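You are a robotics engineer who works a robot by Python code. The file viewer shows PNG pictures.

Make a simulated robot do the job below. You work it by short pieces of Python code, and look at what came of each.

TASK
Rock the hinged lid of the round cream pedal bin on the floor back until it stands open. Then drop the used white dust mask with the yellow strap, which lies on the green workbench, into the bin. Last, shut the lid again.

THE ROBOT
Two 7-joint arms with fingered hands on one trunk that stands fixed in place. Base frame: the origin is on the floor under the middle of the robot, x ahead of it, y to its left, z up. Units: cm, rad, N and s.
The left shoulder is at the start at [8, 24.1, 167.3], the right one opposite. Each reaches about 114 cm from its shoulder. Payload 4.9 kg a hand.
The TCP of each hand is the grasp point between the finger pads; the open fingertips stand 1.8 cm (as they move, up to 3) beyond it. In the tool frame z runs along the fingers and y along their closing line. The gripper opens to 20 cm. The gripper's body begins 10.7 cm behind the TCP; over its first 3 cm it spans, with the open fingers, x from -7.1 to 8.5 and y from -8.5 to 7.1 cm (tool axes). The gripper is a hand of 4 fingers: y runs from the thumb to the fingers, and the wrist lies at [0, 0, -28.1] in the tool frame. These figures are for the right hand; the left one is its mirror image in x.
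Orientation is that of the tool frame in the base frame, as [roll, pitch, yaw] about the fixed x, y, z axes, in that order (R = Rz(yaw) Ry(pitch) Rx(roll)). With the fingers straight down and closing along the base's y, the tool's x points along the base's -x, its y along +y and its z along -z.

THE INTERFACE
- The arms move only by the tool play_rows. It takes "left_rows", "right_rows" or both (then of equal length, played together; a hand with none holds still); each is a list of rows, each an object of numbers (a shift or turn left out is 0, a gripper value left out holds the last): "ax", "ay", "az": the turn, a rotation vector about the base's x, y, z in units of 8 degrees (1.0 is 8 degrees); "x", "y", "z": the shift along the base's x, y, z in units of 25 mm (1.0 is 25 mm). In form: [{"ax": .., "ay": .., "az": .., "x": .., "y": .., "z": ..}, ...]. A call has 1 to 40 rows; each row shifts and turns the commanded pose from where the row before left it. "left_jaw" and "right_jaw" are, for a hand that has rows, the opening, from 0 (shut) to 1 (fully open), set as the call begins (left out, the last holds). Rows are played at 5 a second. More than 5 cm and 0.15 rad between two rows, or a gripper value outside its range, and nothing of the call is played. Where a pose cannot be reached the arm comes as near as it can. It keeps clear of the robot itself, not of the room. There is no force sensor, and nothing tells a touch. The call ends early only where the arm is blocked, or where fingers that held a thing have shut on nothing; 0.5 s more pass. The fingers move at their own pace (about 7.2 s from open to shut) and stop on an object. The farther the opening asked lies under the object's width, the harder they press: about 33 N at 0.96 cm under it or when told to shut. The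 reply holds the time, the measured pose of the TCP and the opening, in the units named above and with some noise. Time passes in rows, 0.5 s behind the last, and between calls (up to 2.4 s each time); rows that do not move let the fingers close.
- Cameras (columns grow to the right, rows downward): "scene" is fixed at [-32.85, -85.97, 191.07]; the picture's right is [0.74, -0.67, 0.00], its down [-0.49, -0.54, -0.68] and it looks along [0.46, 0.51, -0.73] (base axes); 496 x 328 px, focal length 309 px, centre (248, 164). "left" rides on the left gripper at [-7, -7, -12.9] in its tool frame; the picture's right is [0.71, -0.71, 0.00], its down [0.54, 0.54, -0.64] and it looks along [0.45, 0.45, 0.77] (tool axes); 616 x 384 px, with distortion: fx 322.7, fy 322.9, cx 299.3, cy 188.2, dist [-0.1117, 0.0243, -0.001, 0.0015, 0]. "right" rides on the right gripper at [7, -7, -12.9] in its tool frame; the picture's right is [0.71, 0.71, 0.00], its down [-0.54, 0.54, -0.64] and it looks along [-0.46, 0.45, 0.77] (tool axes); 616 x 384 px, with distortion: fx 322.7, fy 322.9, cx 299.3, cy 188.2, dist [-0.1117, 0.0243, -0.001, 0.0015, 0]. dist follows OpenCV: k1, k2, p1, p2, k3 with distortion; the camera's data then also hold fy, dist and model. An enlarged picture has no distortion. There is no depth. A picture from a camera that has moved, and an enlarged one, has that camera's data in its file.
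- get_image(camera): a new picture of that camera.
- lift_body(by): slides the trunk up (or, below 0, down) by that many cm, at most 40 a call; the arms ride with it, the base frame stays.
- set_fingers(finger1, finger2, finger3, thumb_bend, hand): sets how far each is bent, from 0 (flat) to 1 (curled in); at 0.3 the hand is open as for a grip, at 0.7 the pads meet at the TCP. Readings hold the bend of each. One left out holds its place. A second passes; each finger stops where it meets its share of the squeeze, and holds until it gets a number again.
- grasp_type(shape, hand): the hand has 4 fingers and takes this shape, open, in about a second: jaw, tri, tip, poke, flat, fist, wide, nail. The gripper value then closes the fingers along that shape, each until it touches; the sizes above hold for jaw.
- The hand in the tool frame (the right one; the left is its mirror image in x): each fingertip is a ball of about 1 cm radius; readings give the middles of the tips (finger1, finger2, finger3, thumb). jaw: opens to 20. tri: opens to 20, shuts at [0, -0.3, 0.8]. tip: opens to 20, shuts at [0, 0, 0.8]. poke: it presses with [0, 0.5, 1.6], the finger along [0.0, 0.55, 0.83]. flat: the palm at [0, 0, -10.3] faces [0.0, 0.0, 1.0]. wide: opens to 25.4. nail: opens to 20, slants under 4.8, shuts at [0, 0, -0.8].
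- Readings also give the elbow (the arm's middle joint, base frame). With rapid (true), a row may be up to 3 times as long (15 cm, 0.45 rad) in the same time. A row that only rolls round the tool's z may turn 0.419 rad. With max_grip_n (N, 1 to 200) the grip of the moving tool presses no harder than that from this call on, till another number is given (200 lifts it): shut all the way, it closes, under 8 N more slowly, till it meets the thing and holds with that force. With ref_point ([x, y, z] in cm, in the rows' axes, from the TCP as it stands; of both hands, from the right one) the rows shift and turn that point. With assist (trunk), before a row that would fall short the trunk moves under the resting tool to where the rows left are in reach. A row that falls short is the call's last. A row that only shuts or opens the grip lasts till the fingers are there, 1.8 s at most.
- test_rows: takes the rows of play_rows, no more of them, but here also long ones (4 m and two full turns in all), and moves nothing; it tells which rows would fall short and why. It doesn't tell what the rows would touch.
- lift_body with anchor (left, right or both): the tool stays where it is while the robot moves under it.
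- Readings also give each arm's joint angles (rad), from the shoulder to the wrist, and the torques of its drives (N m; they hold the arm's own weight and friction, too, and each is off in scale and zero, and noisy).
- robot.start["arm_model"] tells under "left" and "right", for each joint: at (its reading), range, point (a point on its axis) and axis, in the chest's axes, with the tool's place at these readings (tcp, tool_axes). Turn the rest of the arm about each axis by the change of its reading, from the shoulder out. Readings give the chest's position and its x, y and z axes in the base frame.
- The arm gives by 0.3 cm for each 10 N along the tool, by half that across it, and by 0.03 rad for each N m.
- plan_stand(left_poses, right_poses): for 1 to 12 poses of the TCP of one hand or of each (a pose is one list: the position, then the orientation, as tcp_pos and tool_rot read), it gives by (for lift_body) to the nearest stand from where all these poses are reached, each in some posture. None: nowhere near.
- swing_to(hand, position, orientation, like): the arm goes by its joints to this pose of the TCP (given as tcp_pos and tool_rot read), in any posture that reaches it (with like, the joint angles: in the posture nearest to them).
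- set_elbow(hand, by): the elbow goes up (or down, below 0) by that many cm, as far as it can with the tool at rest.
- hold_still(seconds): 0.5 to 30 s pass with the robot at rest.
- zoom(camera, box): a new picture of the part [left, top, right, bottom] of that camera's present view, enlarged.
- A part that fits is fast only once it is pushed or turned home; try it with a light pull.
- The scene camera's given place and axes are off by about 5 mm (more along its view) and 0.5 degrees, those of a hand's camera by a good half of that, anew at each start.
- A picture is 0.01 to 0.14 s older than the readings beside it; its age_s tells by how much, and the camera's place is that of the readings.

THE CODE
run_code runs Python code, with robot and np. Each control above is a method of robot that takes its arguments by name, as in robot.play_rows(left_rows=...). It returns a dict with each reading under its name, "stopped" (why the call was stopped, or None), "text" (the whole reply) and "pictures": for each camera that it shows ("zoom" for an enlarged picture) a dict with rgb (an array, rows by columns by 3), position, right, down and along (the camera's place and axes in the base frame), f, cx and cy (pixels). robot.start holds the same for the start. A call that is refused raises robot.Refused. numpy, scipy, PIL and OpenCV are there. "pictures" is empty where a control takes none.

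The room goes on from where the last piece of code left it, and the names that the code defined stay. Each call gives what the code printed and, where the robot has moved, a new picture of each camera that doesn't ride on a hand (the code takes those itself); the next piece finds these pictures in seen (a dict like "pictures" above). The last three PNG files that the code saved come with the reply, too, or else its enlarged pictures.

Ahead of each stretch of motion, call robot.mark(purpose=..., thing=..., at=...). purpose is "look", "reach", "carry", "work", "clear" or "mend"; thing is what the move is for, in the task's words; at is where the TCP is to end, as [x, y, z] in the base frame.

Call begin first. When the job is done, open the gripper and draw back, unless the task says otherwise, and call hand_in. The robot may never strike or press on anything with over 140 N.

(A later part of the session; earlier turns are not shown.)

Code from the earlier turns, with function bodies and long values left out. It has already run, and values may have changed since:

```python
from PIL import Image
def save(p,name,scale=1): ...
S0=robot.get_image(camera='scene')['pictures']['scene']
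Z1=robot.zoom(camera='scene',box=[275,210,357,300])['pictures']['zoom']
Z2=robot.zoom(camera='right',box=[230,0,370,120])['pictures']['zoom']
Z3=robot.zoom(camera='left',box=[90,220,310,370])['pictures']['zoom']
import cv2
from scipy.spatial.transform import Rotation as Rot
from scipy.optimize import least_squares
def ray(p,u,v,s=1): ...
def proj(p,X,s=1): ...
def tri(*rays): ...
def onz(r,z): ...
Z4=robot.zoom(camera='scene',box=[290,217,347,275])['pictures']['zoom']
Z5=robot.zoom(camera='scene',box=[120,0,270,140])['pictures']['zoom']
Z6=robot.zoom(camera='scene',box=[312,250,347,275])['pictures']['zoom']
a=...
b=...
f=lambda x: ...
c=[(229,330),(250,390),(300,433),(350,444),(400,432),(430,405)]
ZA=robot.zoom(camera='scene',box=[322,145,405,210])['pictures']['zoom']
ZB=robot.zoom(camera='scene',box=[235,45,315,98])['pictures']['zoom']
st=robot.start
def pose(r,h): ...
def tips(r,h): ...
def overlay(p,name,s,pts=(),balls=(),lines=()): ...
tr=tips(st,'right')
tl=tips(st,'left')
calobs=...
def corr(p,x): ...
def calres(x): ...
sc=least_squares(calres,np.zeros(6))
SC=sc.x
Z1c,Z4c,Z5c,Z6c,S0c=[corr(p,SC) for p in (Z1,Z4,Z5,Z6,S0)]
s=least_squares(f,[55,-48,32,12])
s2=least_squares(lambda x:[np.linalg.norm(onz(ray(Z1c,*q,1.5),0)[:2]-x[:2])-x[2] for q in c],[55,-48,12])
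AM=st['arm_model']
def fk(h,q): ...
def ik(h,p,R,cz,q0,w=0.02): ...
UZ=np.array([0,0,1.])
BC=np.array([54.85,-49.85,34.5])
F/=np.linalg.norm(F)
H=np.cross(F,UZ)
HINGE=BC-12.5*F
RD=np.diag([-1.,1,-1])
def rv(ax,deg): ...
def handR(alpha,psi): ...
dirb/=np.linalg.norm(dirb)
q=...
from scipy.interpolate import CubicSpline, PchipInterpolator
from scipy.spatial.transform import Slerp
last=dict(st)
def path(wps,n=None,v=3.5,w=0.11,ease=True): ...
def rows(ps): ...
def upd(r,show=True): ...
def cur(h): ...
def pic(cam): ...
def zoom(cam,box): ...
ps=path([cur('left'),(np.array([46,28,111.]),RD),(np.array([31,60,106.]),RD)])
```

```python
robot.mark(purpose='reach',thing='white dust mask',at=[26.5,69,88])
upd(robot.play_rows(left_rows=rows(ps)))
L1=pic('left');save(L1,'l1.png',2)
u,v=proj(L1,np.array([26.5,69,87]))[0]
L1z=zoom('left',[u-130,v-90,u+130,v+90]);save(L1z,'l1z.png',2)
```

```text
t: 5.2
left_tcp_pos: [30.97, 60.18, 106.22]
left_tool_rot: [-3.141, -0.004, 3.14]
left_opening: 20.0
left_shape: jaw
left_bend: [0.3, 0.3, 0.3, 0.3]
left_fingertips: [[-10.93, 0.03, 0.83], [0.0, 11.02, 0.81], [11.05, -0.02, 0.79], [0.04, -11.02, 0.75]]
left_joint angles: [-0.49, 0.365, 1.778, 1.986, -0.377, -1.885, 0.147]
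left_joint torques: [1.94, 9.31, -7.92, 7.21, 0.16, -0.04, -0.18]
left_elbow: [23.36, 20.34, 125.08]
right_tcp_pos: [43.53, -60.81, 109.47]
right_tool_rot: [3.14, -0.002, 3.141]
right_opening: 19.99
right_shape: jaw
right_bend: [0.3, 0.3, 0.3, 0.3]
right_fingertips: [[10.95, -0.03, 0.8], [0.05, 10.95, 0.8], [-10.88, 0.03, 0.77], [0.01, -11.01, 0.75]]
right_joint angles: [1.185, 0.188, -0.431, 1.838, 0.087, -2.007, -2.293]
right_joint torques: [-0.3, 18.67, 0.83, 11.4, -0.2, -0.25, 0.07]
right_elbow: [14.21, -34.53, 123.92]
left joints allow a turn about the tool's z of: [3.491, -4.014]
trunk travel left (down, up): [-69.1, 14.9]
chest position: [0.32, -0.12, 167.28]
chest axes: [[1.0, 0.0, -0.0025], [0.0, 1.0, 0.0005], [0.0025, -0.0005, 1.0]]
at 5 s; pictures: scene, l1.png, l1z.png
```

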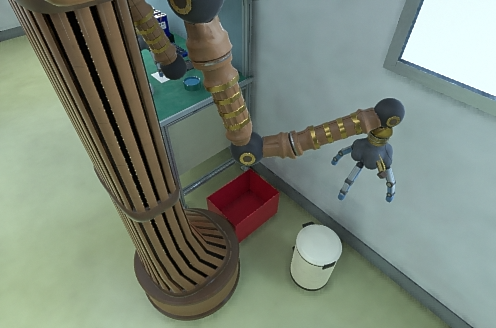

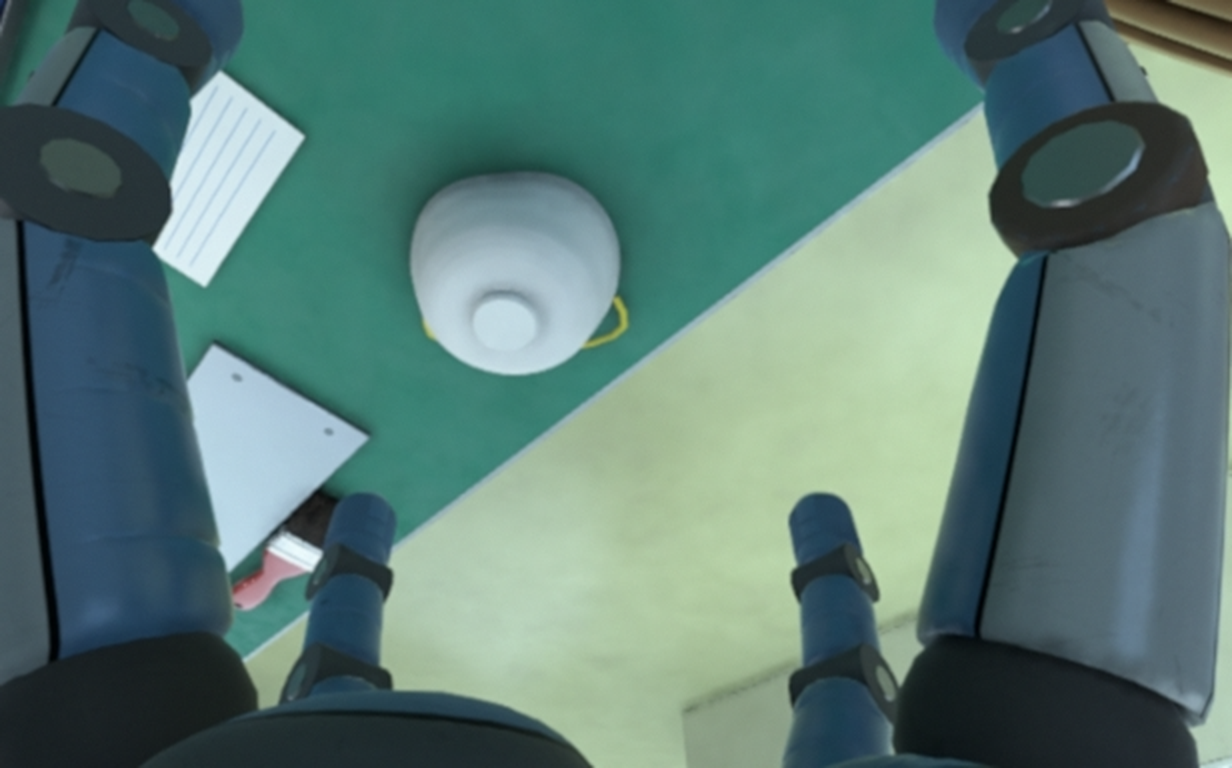

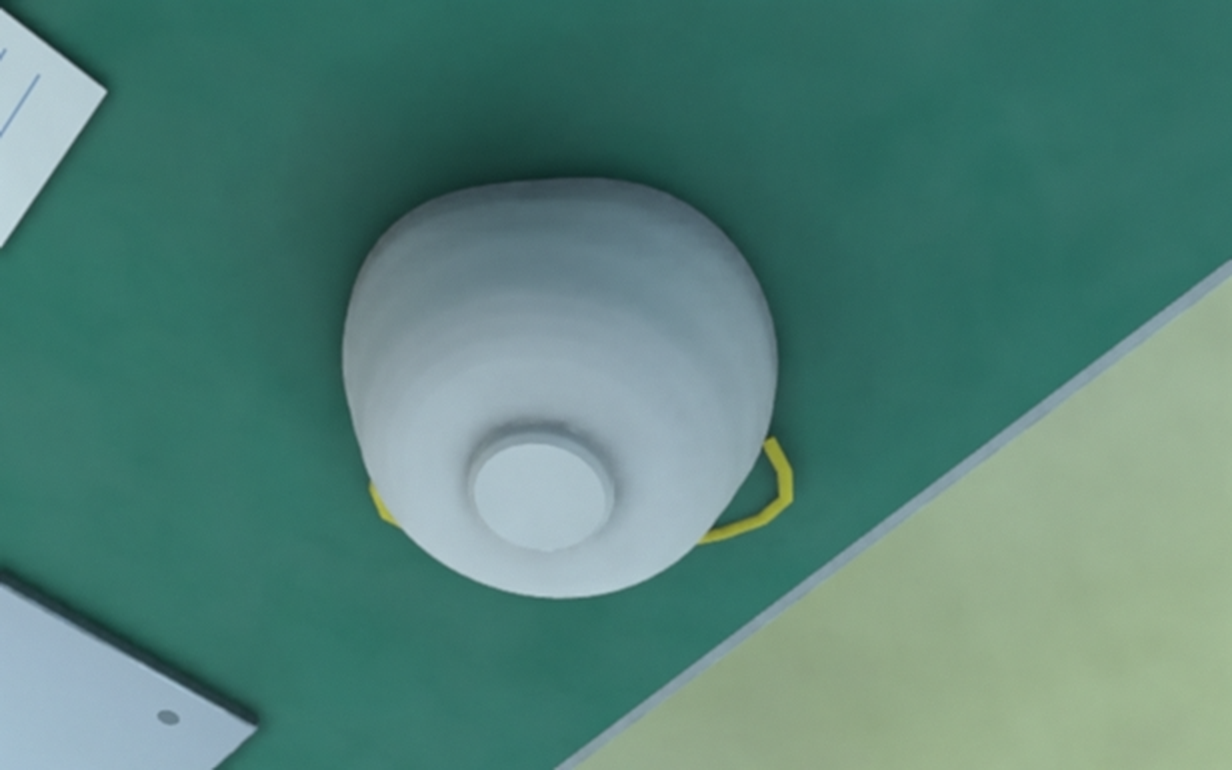

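```python
print('card',tri(ray(Z3,289,299,1.5),ray(L1z,107,91,2)),tri(ray(Z3,211,362,1.5),ray(L1,205,287,2)))
print('plate hole',tri(ray(Z3,236,408,1.5),ray(L1,237,377,2)))
print('strap',tri(ray(Z3,549,381,1.5),ray(L1z,787,497,2)))
zb=86
out=[(343,355),(352,295),(385,232),(440,195),(520,180),(590,177),(660,190),(720,230),(760,290),(778,365),(768,430)]
O=np.array([onz(ray(L1z,*q,2),zb) for q in out]);print(O)
print('strap',[onz(ray(L1z,*q,2),zb) for q in [(770,440),(787,497),(705,540),(375,487),(390,520)]])
for z in (90,91,92,93):print(z,onz(ray(L1z,541,496,2),z),np.linalg.norm(onz(ray(L1z,471,490,2),z)-onz(ray(L1z,613,497,2),z)))
def ortho(p,c,z,half,name,n=800):
    xs=np.linspace(c[0]+half,c[0]-half,n);ys=np.linspace(c[1]+half,c[1]-half,n)
    X,Y=np.meshgrid(xs,ys,indexing='ij');uv=proj(p,np.stack([X.ravel(),Y.ravel(),np.full(n*n,z)],1)).astype(np.float32)
    im=cv2.remap(np.array(p['rgb']).astype(np.uint8),uv[:,0].reshape(n,n),uv[:,1].reshape(n,n),cv2.INTER_CUBIC)
    for k in range(int(np.ceil(xs[-1])),int(xs[0])+1):
        if k%2==0:
            r=int((xs[0]-k)/(2*half)*(n-1));cv2.line(im,(0,r),(n,r),(90,90,90),1);cv2.putText(im,'x%d'%k,(2,r),0,0.4,(255,255,0))
    for k in range(int(np.ceil(ys[-1])),int(ys[0])+1):
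        if k%2==0:
            r=int((ys[0]-k)/(2*half)*(n-1));cv2.line(im,(r,0),(r,n),(90,90,90),1);cv2.putText(im,'y%d'%k,(r,12),0,0.4,(255,255,0))
    Image.fromarray(im).save(name)
ortho(L1z,[27,70],86,11,'o.png')
```

```text
card (array([40.834, 71.79 , 86.197]), [np.float64(0.12298487738934127), np.float64(0.12298487738935482)]) (array([40.813, 84.291, 86.443]), [np.float64(0.17673106078244744), np.float64(0.1767310607824359)])
plate hole (array([36.143, 89.407, 86.778]), [np.float64(0.17365959857965982), np.float64(0.17365959857967164)])
strap (array([20.22 , 68.541, 86.182]), [np.float64(0.14259948661974475), np.float64(0.14259948661971736)])
[[32.677 74.071 86.   ]
 [33.555 72.342 86.   ]
 [33.98  70.205 86.   ]
 [33.564 68.365 86.   ]
 [32.35  66.595 86.   ]
 [31.129 65.269 86.   ]
 [29.622 64.258 86.   ]
 [27.761 63.946 86.   ]
 [25.783 64.41  86.   ]
 [23.767 65.671 86.   ]
 [22.413 67.382 86.   ]]
strap [array([22.122, 67.583, 86.   ]), array([20.272, 68.654, 86.   ]), array([20.9  , 71.605, 86.   ]), array([29.409, 77.202, 86.   ]), array([28.357, 77.911, 86.   ])]
90 [27.138 71.389 90.   ] 3.7835624355083075
91 [27.516 70.757 91.   ] 3.6526886051552094
92 [27.895 70.126 92.   ] 3.521814774802093
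93 [28.273 69.494 93.   ] 3.3909409444489884
at 5 s; pictures: o.png
```

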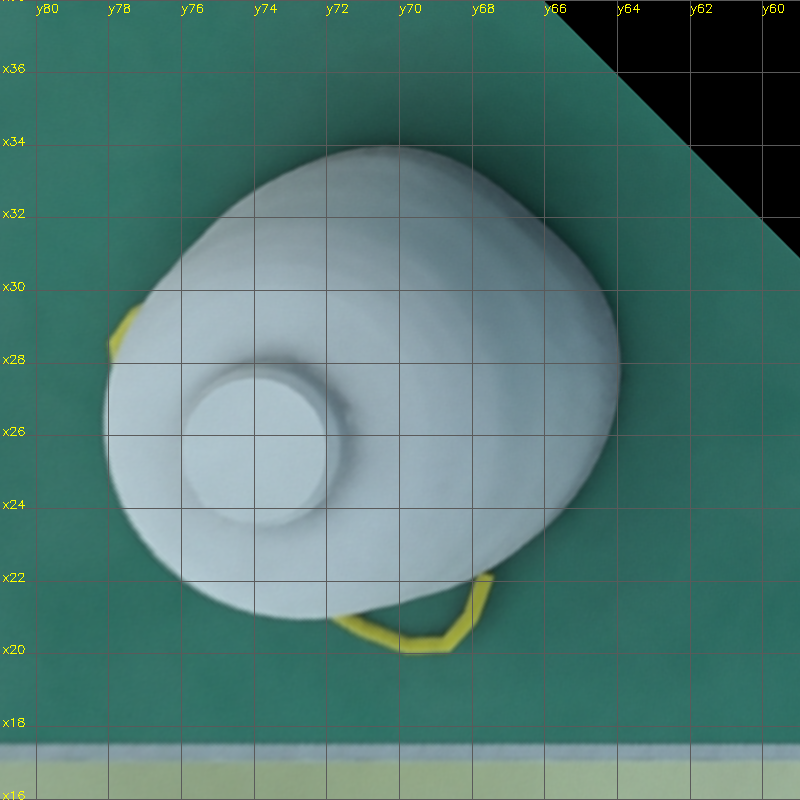

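```python
robot.mark(purpose='reach',thing='white dust mask',at=[27.8,70,88.6])
ps=path([cur('left'),(np.array([28.7,67.2,101.]),RD),(np.array([27.8,70,95.]),RD)],n=9)
r=upd(robot.play_rows(left_rows=rows(ps),left_jaw=0.77),False)
def rep(h):
    print('stopped',last['stopped'],'t',last['t'])
    for k in ('tcp_pos','tool_rot','opening','bend','fingertips','joint angles','joint torques','elbow'):print(h,k,last[h+'_'+k])
    print('tips',tips(last,h))
rep('left')
L2=pic('left');save(L2,'l2.png',2)
ortho(L2,[27,70],86.2,11,'o.png')
```

```text
stopped None t 8.2
left tcp_pos [27.73, 69.82, 95.18]
left tool_rot [-3.139, 0.004, 3.141]
left opening 14.82
left bend [0.39, 0.39, 0.39, 0.4]
left fingertips [[-8.58, -0.01, 0.83], [0.08, 8.64, 0.82], [8.59, -0.04, 0.78], [-0.04, -8.68, 0.79]]
left joint angles [0.035, 0.34, 1.461, 1.58, -0.332, -1.62, 0.065]
left joint torques [1.98, 13.92, -7.8, 7.9, 0.13, -0.24, -0.21]
left elbow [23.24, 28.53, 125.27]
tips [[36.313 69.803 94.384]
 [27.658 78.458 94.337]
 [19.143 69.783 94.366]
 [27.768 61.138 94.413]]
at 8 s; pictures: scene, l2.png, o.png
```

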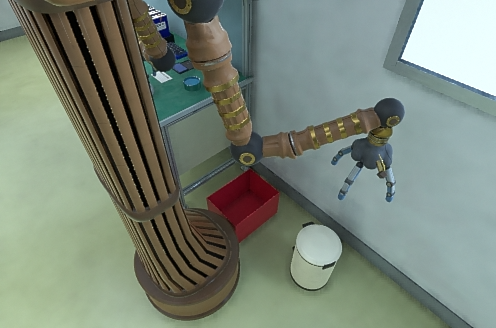

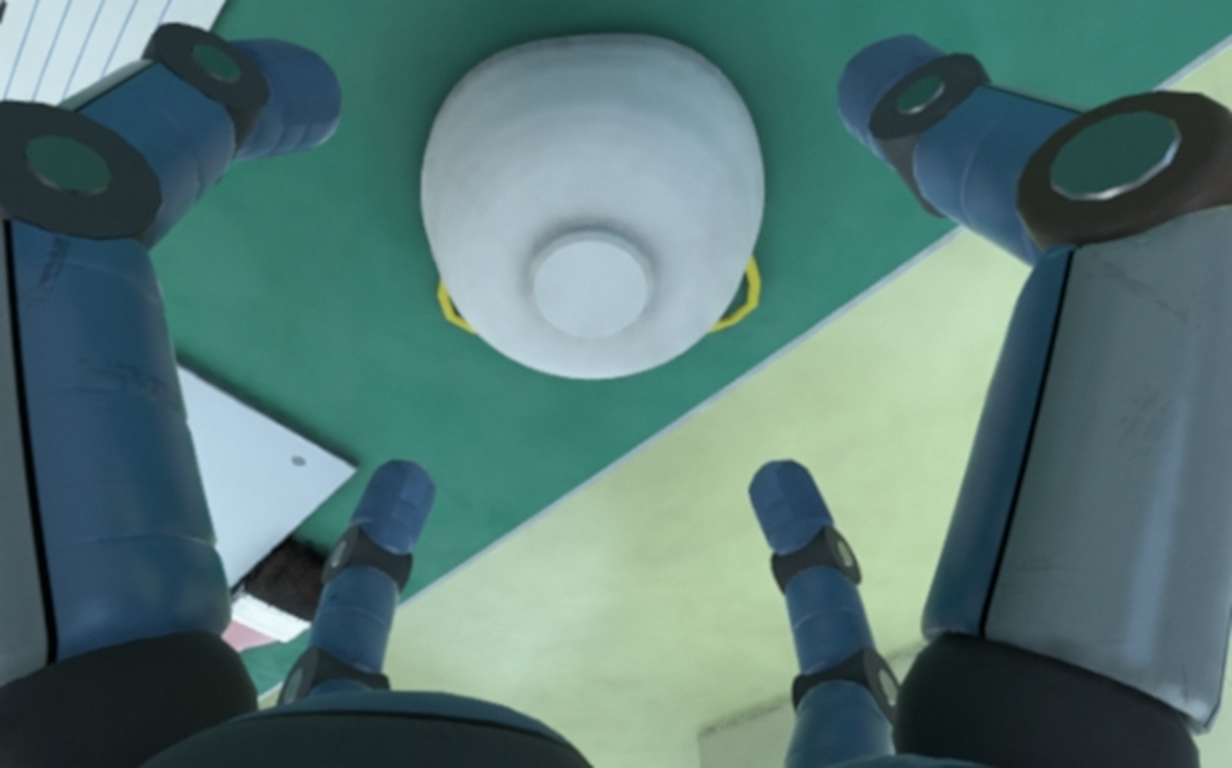

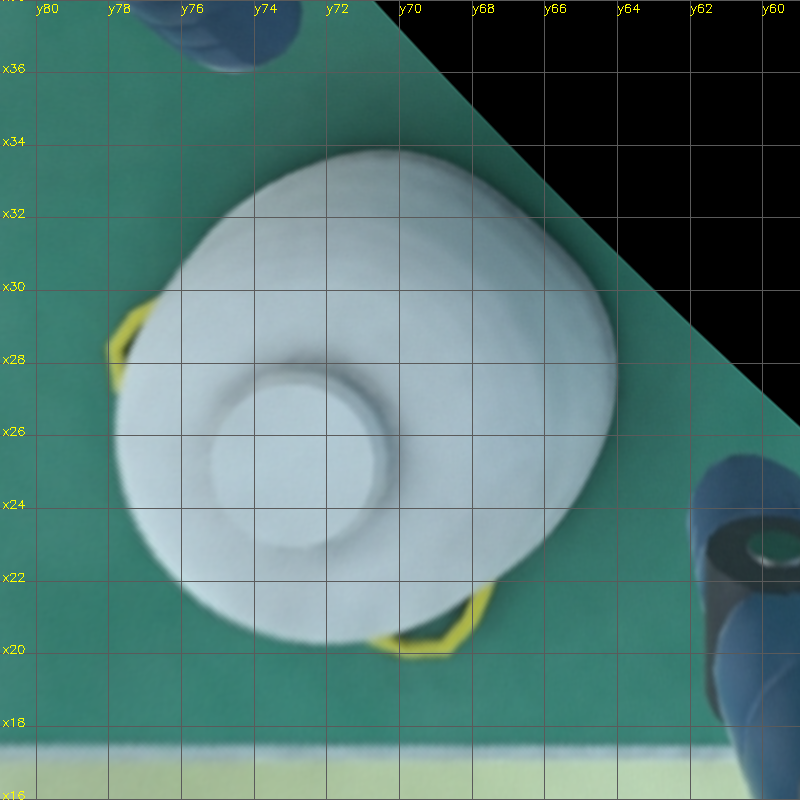

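```python
V=tri(ray(L1z,541,496,2),ray(L2,591,291,2));print('valve',V)
ps=path([cur('left'),(np.array([27.8,70.05,88.55]),RD)],n=6)
upd(robot.play_rows(left_rows=rows(ps)),False)
upd(robot.play_rows(left_rows=[{}],left_jaw=0,max_grip_n=10),False)
rep('left')
L3=pic('left');save(L3,'l3.png',2)
```

```text
valve (array([27.665, 70.387, 91.68 ]), [np.float64(0.1065113757716692), np.float64(0.10651137577168407)])
stopped None t 12.3
left tcp_pos [27.85, 70.24, 88.4]
left tool_rot [3.138, 0.002, 3.141]
left opening 10.44
left bend [0.5, 0.51, 0.5, 0.48]
left fingertips [[-6.12, 0.03, 0.83], [0.01, 5.7, 0.8], [6.17, 0.12, 0.81], [0.01, -6.41, 0.89]]
left joint angles [0.108, 0.349, 1.445, 1.396, -0.346, -1.445, 0.068]
left joint torques [2.44, 14.87, -8.41, 7.38, 0.06, -0.11, -0.16]
left elbow [23.41, 29.89, 125.47]
tips [[33.972 70.269 87.582]
 [27.845 75.943 87.62 ]
 [21.682 70.367 87.578]
 [27.838 63.833 87.487]]
at 12 s; pictures: scene, l3.png
```

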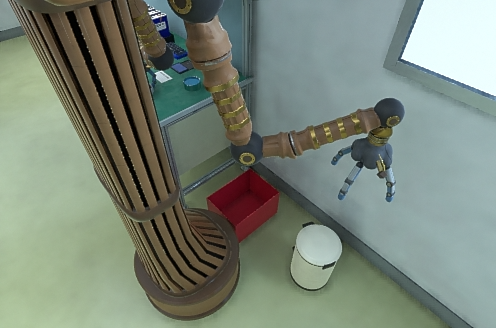

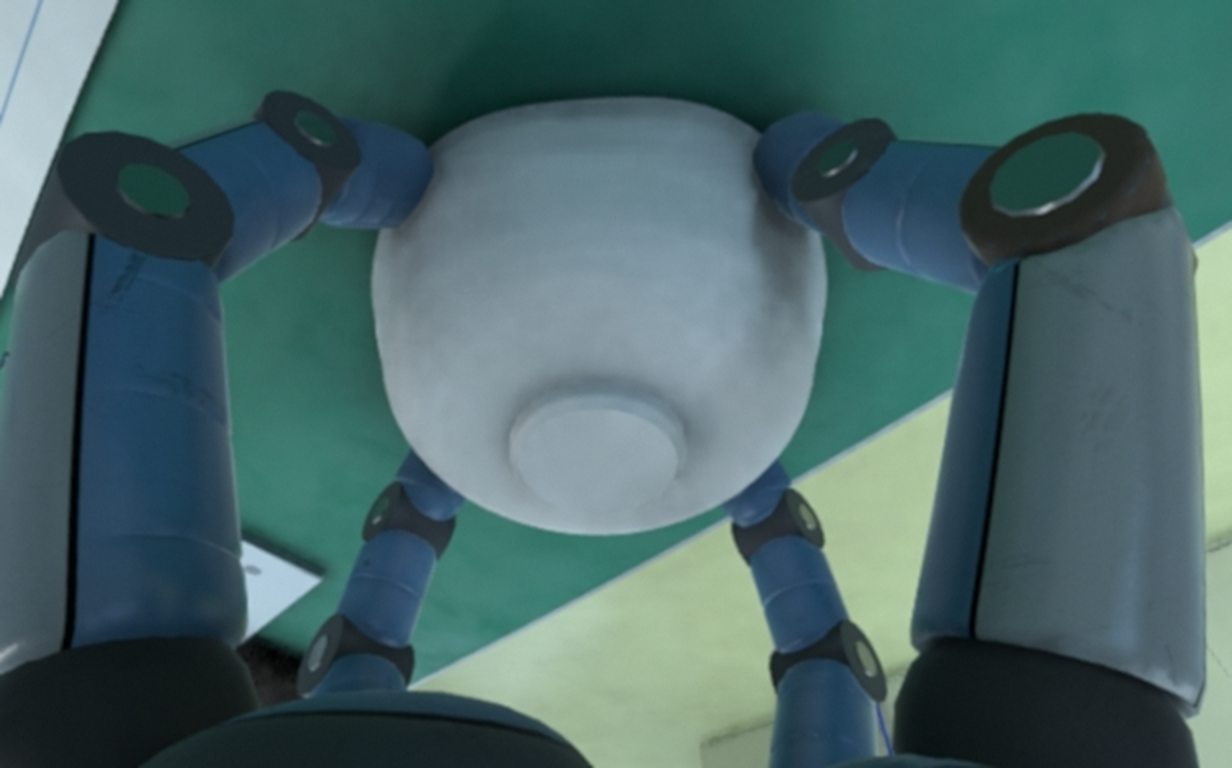

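```python
robot.mark(purpose='carry',thing='white dust mask',at=[56,0,112])
ps=path([cur('left'),(np.array([27.9,70.1,92.]),RD),(np.array([29,68,99.]),RD)],n=7)
upd(robot.play_rows(left_rows=rows(ps)),False)
rep('left')
L4=pic('left');save(L4,'l4.png',2)
```

```text
stopped None t 14.1
left tcp_pos [29.12, 68.03, 98.94]
left tool_rot [-3.141, -0.005, -3.136]
left opening 9.79
left bend [0.52, 0.53, 0.52, 0.49]
left fingertips [[-5.57, -0.03, 0.68], [0.02, 5.19, 0.71], [5.4, 0.08, 0.74], [-0.03, -6.02, 0.78]]
left joint angles [-0.093, 0.333, 1.513, 1.702, -0.339, -1.71, 0.112]
left joint torques [2.48, 13.6, -7.68, 7.57, 0.05, -0.21, -0.24]
left elbow [23.11, 26.9, 125.41]
tips [[34.687 68.031 98.232]
 [29.067 73.219 98.227]
 [23.716 68.079 98.227]
 [29.18  62.01  98.163]]
at 14 s; pictures: scene, l4.png
```

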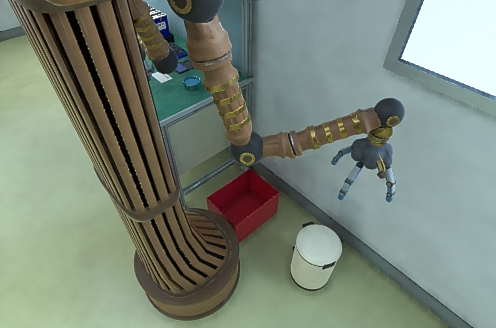

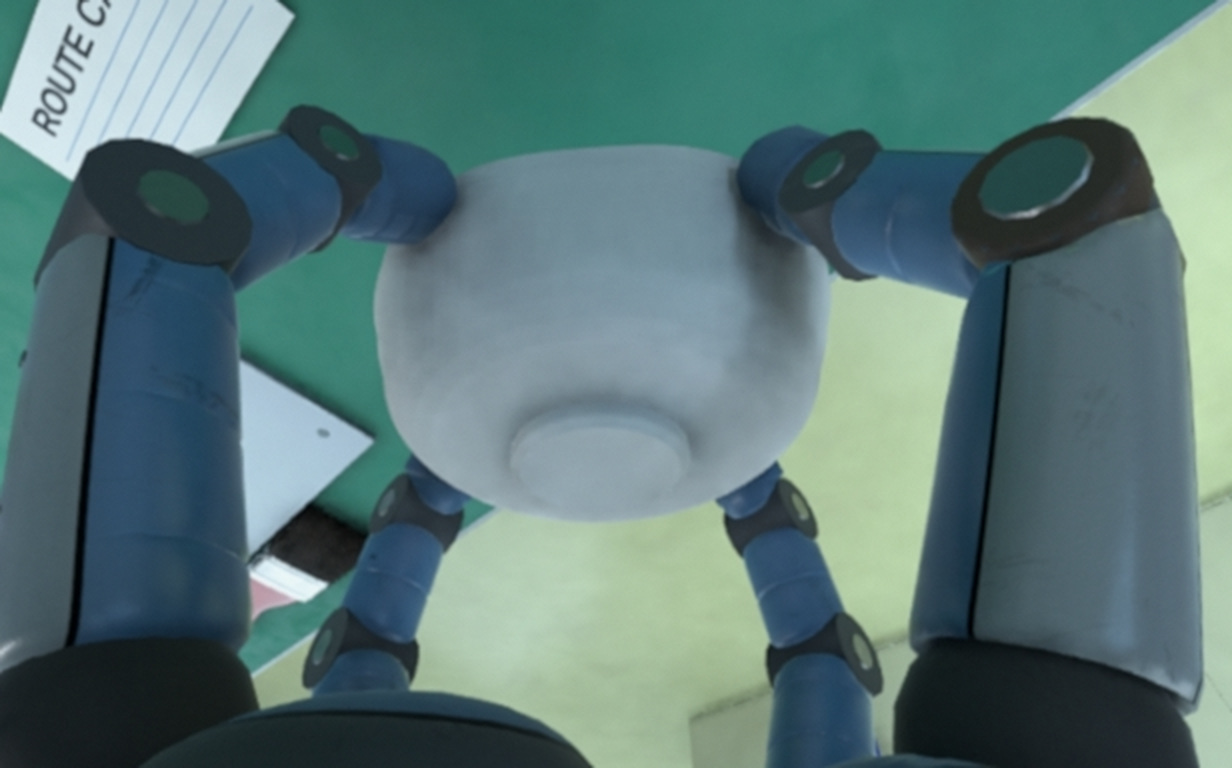

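```python
RG=handR(42,12)
G=BC+14.0*F
DROP=58
pre=G-10*RG[:,2]+UZ*DROP
print(pre,RG)
RLw=rv(UZ,-10)@RD
psl=path([cur('left'),(np.array([36,56,105.]),rv(UZ,-3)@RD),(np.array([47,36,109.]),rv(UZ,-7)@RD),(np.array([53,17,110.]),RLw)],n=22)
psr=path([cur('right'),(pre,RG)],n=22)
print(robot.test_rows(left_rows=rows(psl),right_rows=rows(psr))['text'])
```

```text
[ 61.566 -29.562  99.045] [[-0.957  0.271 -0.104]
 [ 0.255  0.612 -0.749]
 [-0.139 -0.743 -0.655]]
every row is in reach
left fingertips at the last pose, as now bent (base frame): [[58.3, 16.0, 109.3], [53.8, 22.1, 109.3], [47.6, 18.0, 109.3], [51.8, 11.1, 109.3]]
right fingertips at the last pose, as now bent (base frame): [[50.9, -27.4, 97.1], [64.3, -23.5, 90.5], [71.8, -32.9, 100.1], [58.4, -36.9, 106.8]]
at 14 s; pictures: scene
```

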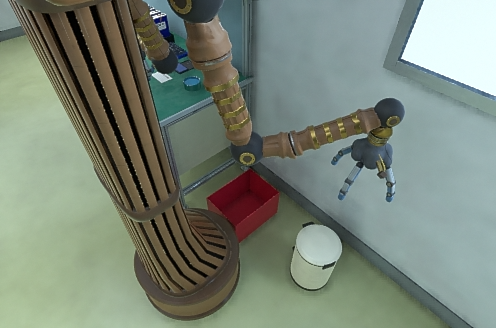

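```python
robot.mark(purpose='reach',thing='lid of the pedal bin',at=[round(float(x),1) for x in G])
upd(robot.grasp_type(shape='tip',hand='right'),False)
robot.mark(purpose='carry',thing='white dust mask',at=[53,17,110])
upd(robot.play_rows(left_rows=rows(psl),right_rows=rows(psr),right_jaw=0.2))
L5=pic('left');save(L5,'l5.png',1.5)
R1=pic('right');save(R1,'r1.png',2)
S1=pic('scene');save(S1,'s1.png',2.5)
```

```text
t: 20.7
left_tcp_pos: [53.08, 17.08, 110.09]
left_tool_rot: [3.141, 0.005, 2.967]
left_opening: 9.5
left_shape: jaw
left_bend: [0.53, 0.54, 0.53, 0.5]
left_fingertips: [[-5.28, -0.14, 0.78], [-0.04, 4.98, 0.65], [5.19, -0.12, 0.67], [0.01, -5.76, 0.71]]
left_joint angles: [-1.365, 0.831, 1.82, 2.002, -0.798, -1.682, 0.71]
left_joint torques: [1.9, 17.8, -15.8, 5.24, 0.02, -0.23, -0.21]
left_elbow: [18.4, -6.88, 136.24]
right_tcp_pos: [61.47, -29.6, 99.16]
right_tool_rot: [-2.293, 0.139, 2.884]
right_opening: 4.02
right_shape: tip
right_bend: [0.0, 0.62, 0.0, 0.62]
right_fingertips: [[14.63, -0.05, -1.21], [0.01, 2.86, 0.8], [-14.63, -0.04, -1.36], [0.0, -3.0, 0.77]]
right_joint angles: [0.291, 0.396, -0.869, 1.173, -0.412, -1.936, -0.841]
right_joint torques: [-0.37, 23.21, 3.29, 10.43, -1.17, -0.98, 0.21]
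right_elbow: [27.41, -26.7, 127.32]
left joints allow a turn about the tool's z of: [4.189, -2.967]
right joints allow a turn about the tool's z of: [4.014, -2.793]
trunk travel left (down, up): [-69.1, 14.9]
chest position: [0.52, -0.22, 167.21]
chest axes: [[1.0, 0.0, -0.0036], [0.0, 1.0, 0.0009], [0.0036, -0.0009, 1.0]]
at 21 s; pictures: scene, l5.png, r1.png, s1.png
```

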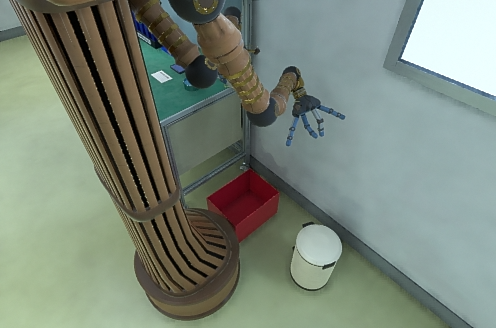

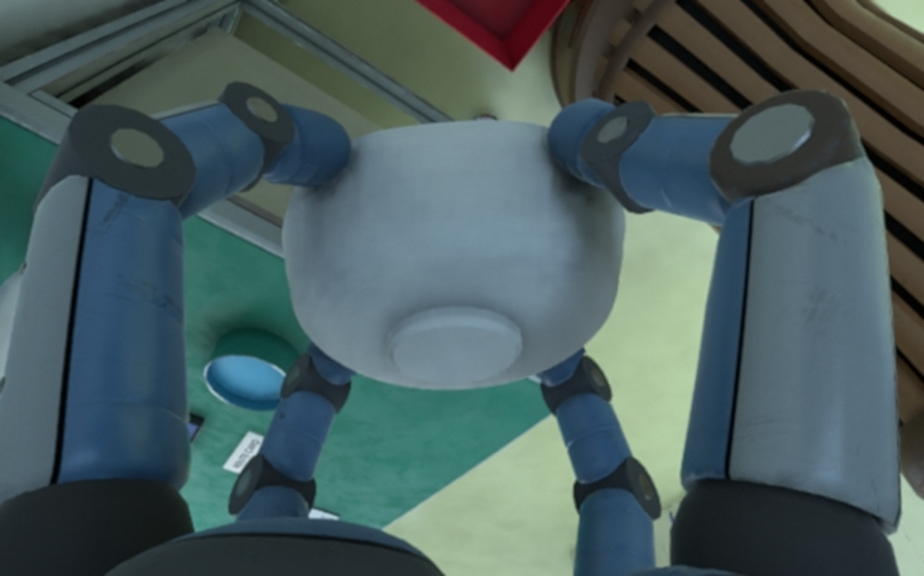

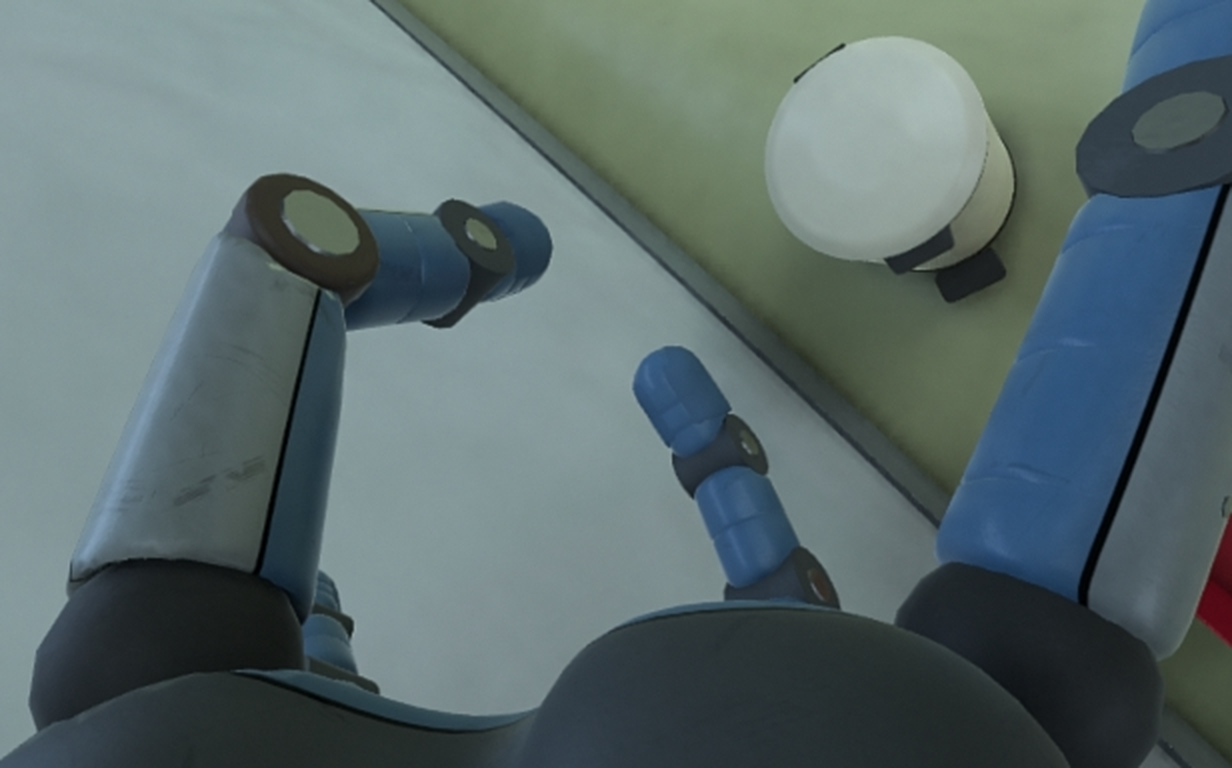

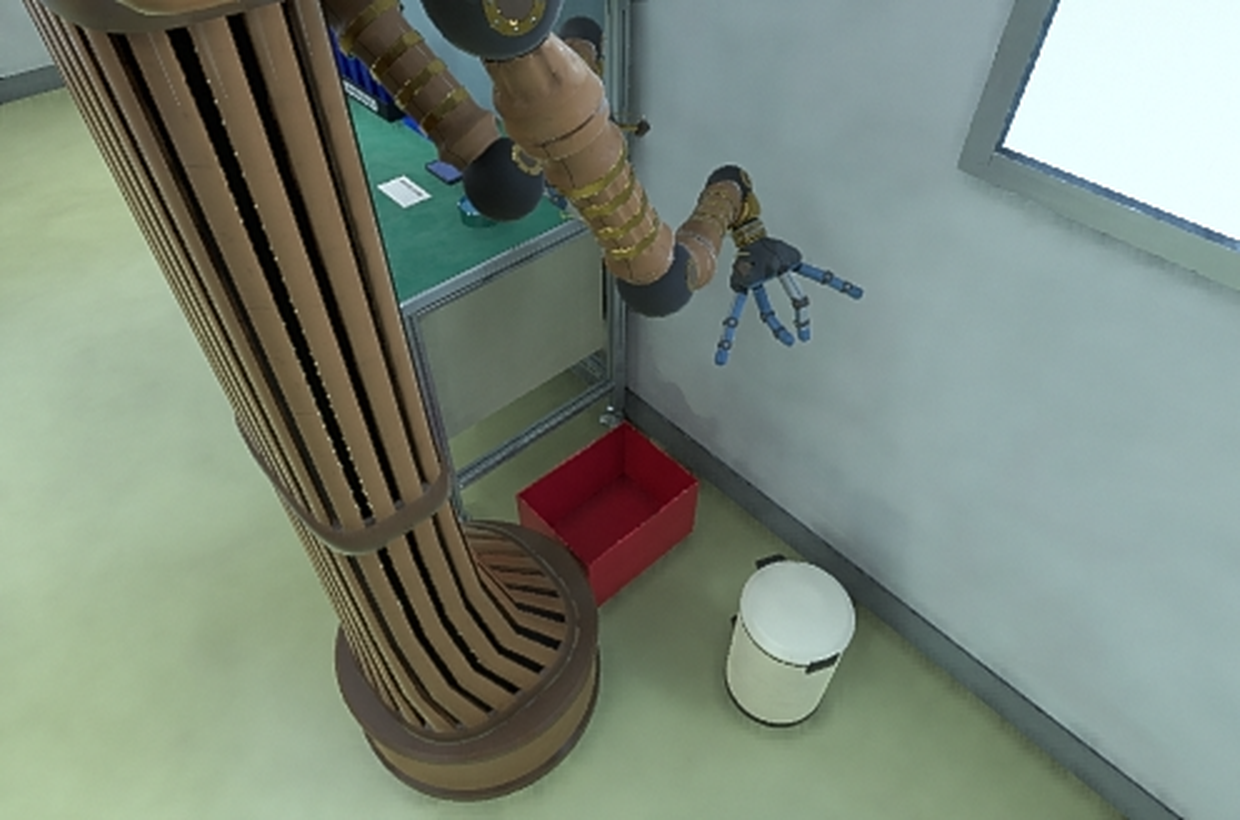

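```python
def zat(cam,p,X,hw,hh=None):
    u,v=proj(p,np.array(X,float))[0];hh=hh or hw*0.625
    W,Hh=(496,328) if cam=='scene' else (616,384)
    return zoom(cam,[max(0,u-hw),max(0,v-hh),min(W,u+hw),min(Hh,v+hh)])
R1z=zoom('right',[370,10,520,160]);save(R1z,'r1z.png',2)
robot.mark(purpose='reach',thing='lid of the pedal bin',at=[round(float(x),1) for x in G])
upd(robot.lift_body(by=-38),False)
rep('right');print(last['left_opening'],last['left_tcp_pos'],last['chest position'])
R2=pic('right');save(R2,'r2.png',2)
R2z=zat('right',R2,G,70);save(R2z,'r2z.png',2)
```

```text
stopped None t 25.8
right tcp_pos [61.47, -29.78, 61.34]
right tool_rot [-2.293, 0.139, 2.884]
right opening 4.02
right bend [0.0, 0.62, 0.0, 0.62]
right fingertips [[14.63, -0.05, -1.21], [0.01, 2.86, 0.8], [-14.63, -0.04, -1.36], [0.0, -3.0, 0.77]]
right joint angles [0.298, 0.401, -0.883, 1.171, -0.401, -1.939, -0.836]
right joint torques [0.16, 23.32, 3.03, 9.69, -1.07, -1.0, 0.14]
right elbow [28.08, -26.83, 89.0]
tips [[ 47.57  -25.213  60.142]
 [ 62.148 -28.624  58.69 ]
 [ 75.61  -32.477  64.287]
 [ 60.584 -32.195  63.065]]
9.47 [52.94, 17.14, 72.25] [0.44, -0.03, 129.24]
at 26 s; pictures: scene, r1z.png, r2.png, r2z.png
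```

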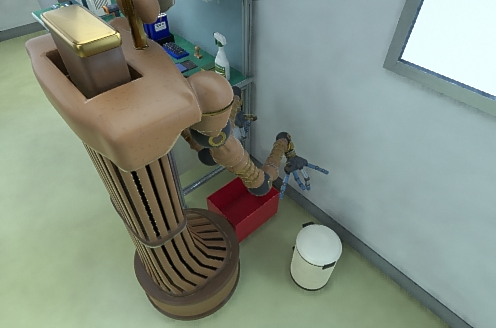

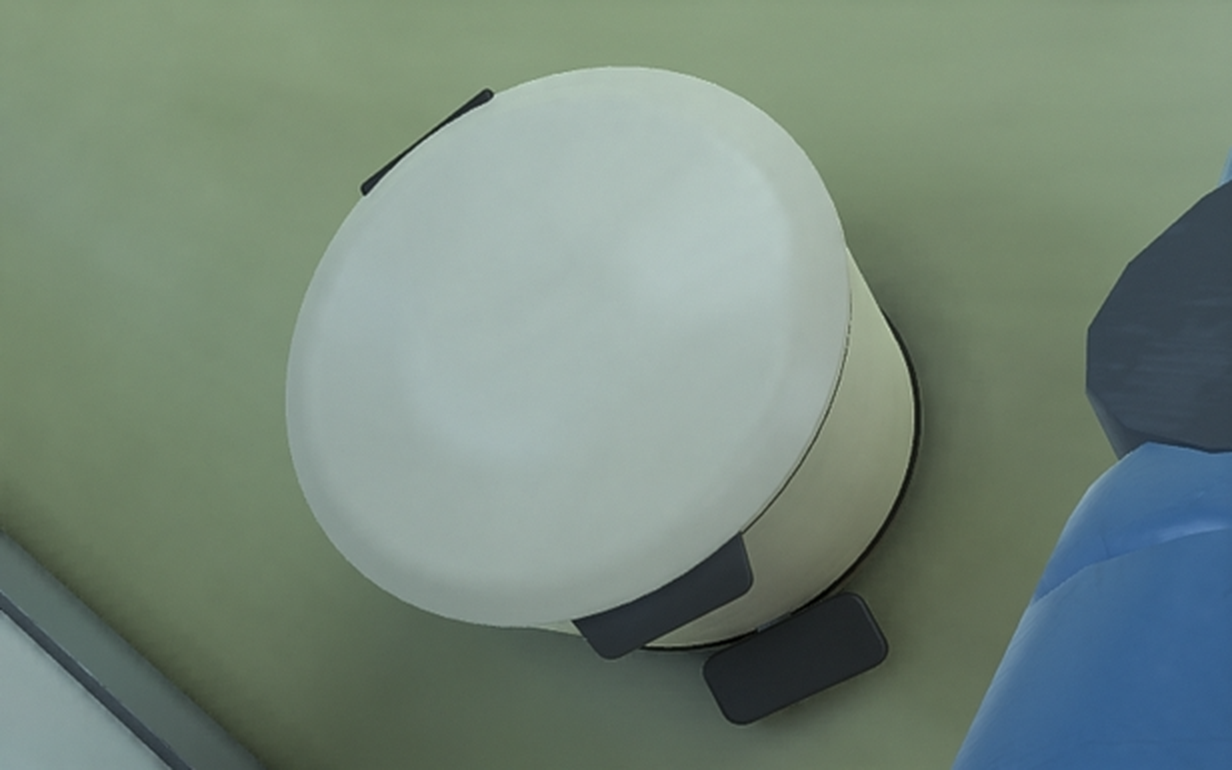

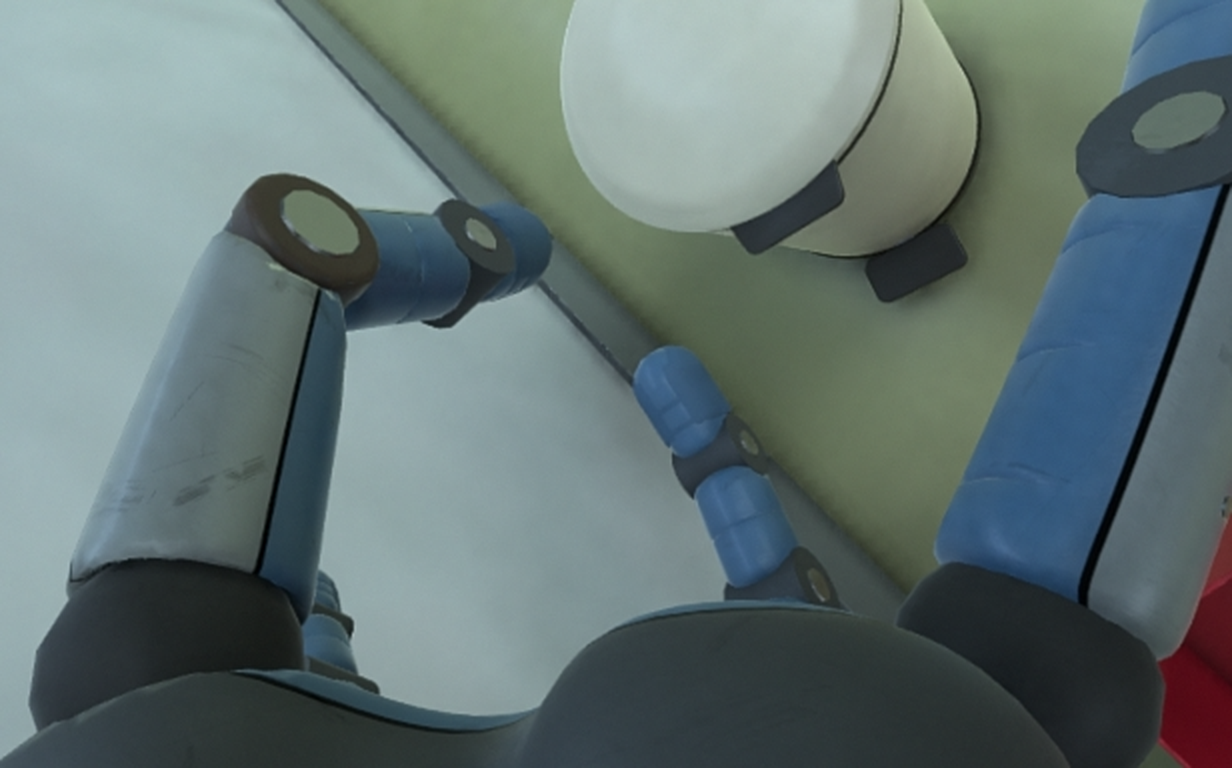

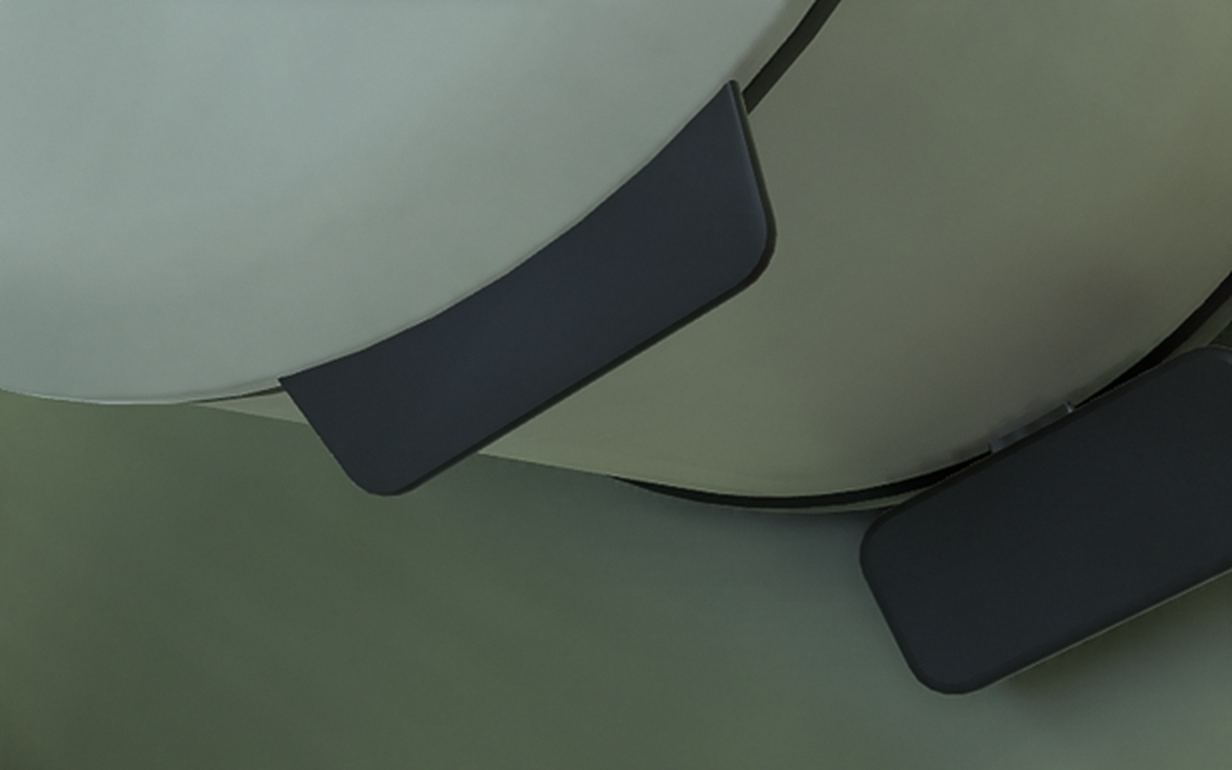

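```python
print(tri(ray(Z2,583,414,1.5),ray(R1z,740,533,2),ray(R2z,733,81,2)))
print(tri(ray(Z2,466,457,1.5),ray(R1z,572,620,2),ray(R2z,279,379,2)))
upd(robot.lift_body(by=-20),False)
rep('right');print(last['left_opening'],last['left_tcp_pos'],last['chest position'])
R3=pic('right');overlay(R3,'r3.png',2,balls=tips(last,'right'));T3=tips(last,'right')
R3z=zat('right',R3,G,110);overlay(R3z,'r3z.png',2,balls=T3)
S3z=corr(zat('scene',S0c,G+[0,3,4],42),SC);overlay(S3z,'s3z.png',2,balls=T3)
```

```text
(array([ 56.017, -37.727,  35.969]), [np.float64(0.1819699511438461), np.float64(0.20806619220086553), np.float64(0.027210029061462127)])
(array([ 62.949, -40.822,  35.974]), [np.float64(0.16572038099608394), np.float64(0.18857222080039238), np.float64(0.023774480301840453)])
stopped None t 28.8
right tcp_pos [61.49, -29.48, 41.32]
right tool_rot [-2.293, 0.139, 2.884]
right opening 4.02
right bend [0.0, 0.62, 0.0, 0.62]
right fingertips [[14.63, -0.05, -1.21], [0.01, 2.86, 0.8], [-14.63, -0.04, -1.36], [0.0, -3.0, 0.77]]
right joint angles [0.293, 0.403, -0.88, 1.168, -0.401, -1.939, -0.834]
right joint torques [-1.29, 23.28, 3.65, 10.16, -1.13, -0.93, 0.11]
right elbow [28.04, -26.71, 69.3]
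tips [[ 47.59  -24.913  40.122]
 [ 62.168 -28.324  38.67 ]
 [ 75.63  -32.177  44.267]
 [ 60.604 -31.895  43.045]]
9.46 [52.89, 17.1, 52.03] [0.41, -0.08, 109.37]
at 29 s; pictures: scene, r3.png, r3z.png, s3z.png
```

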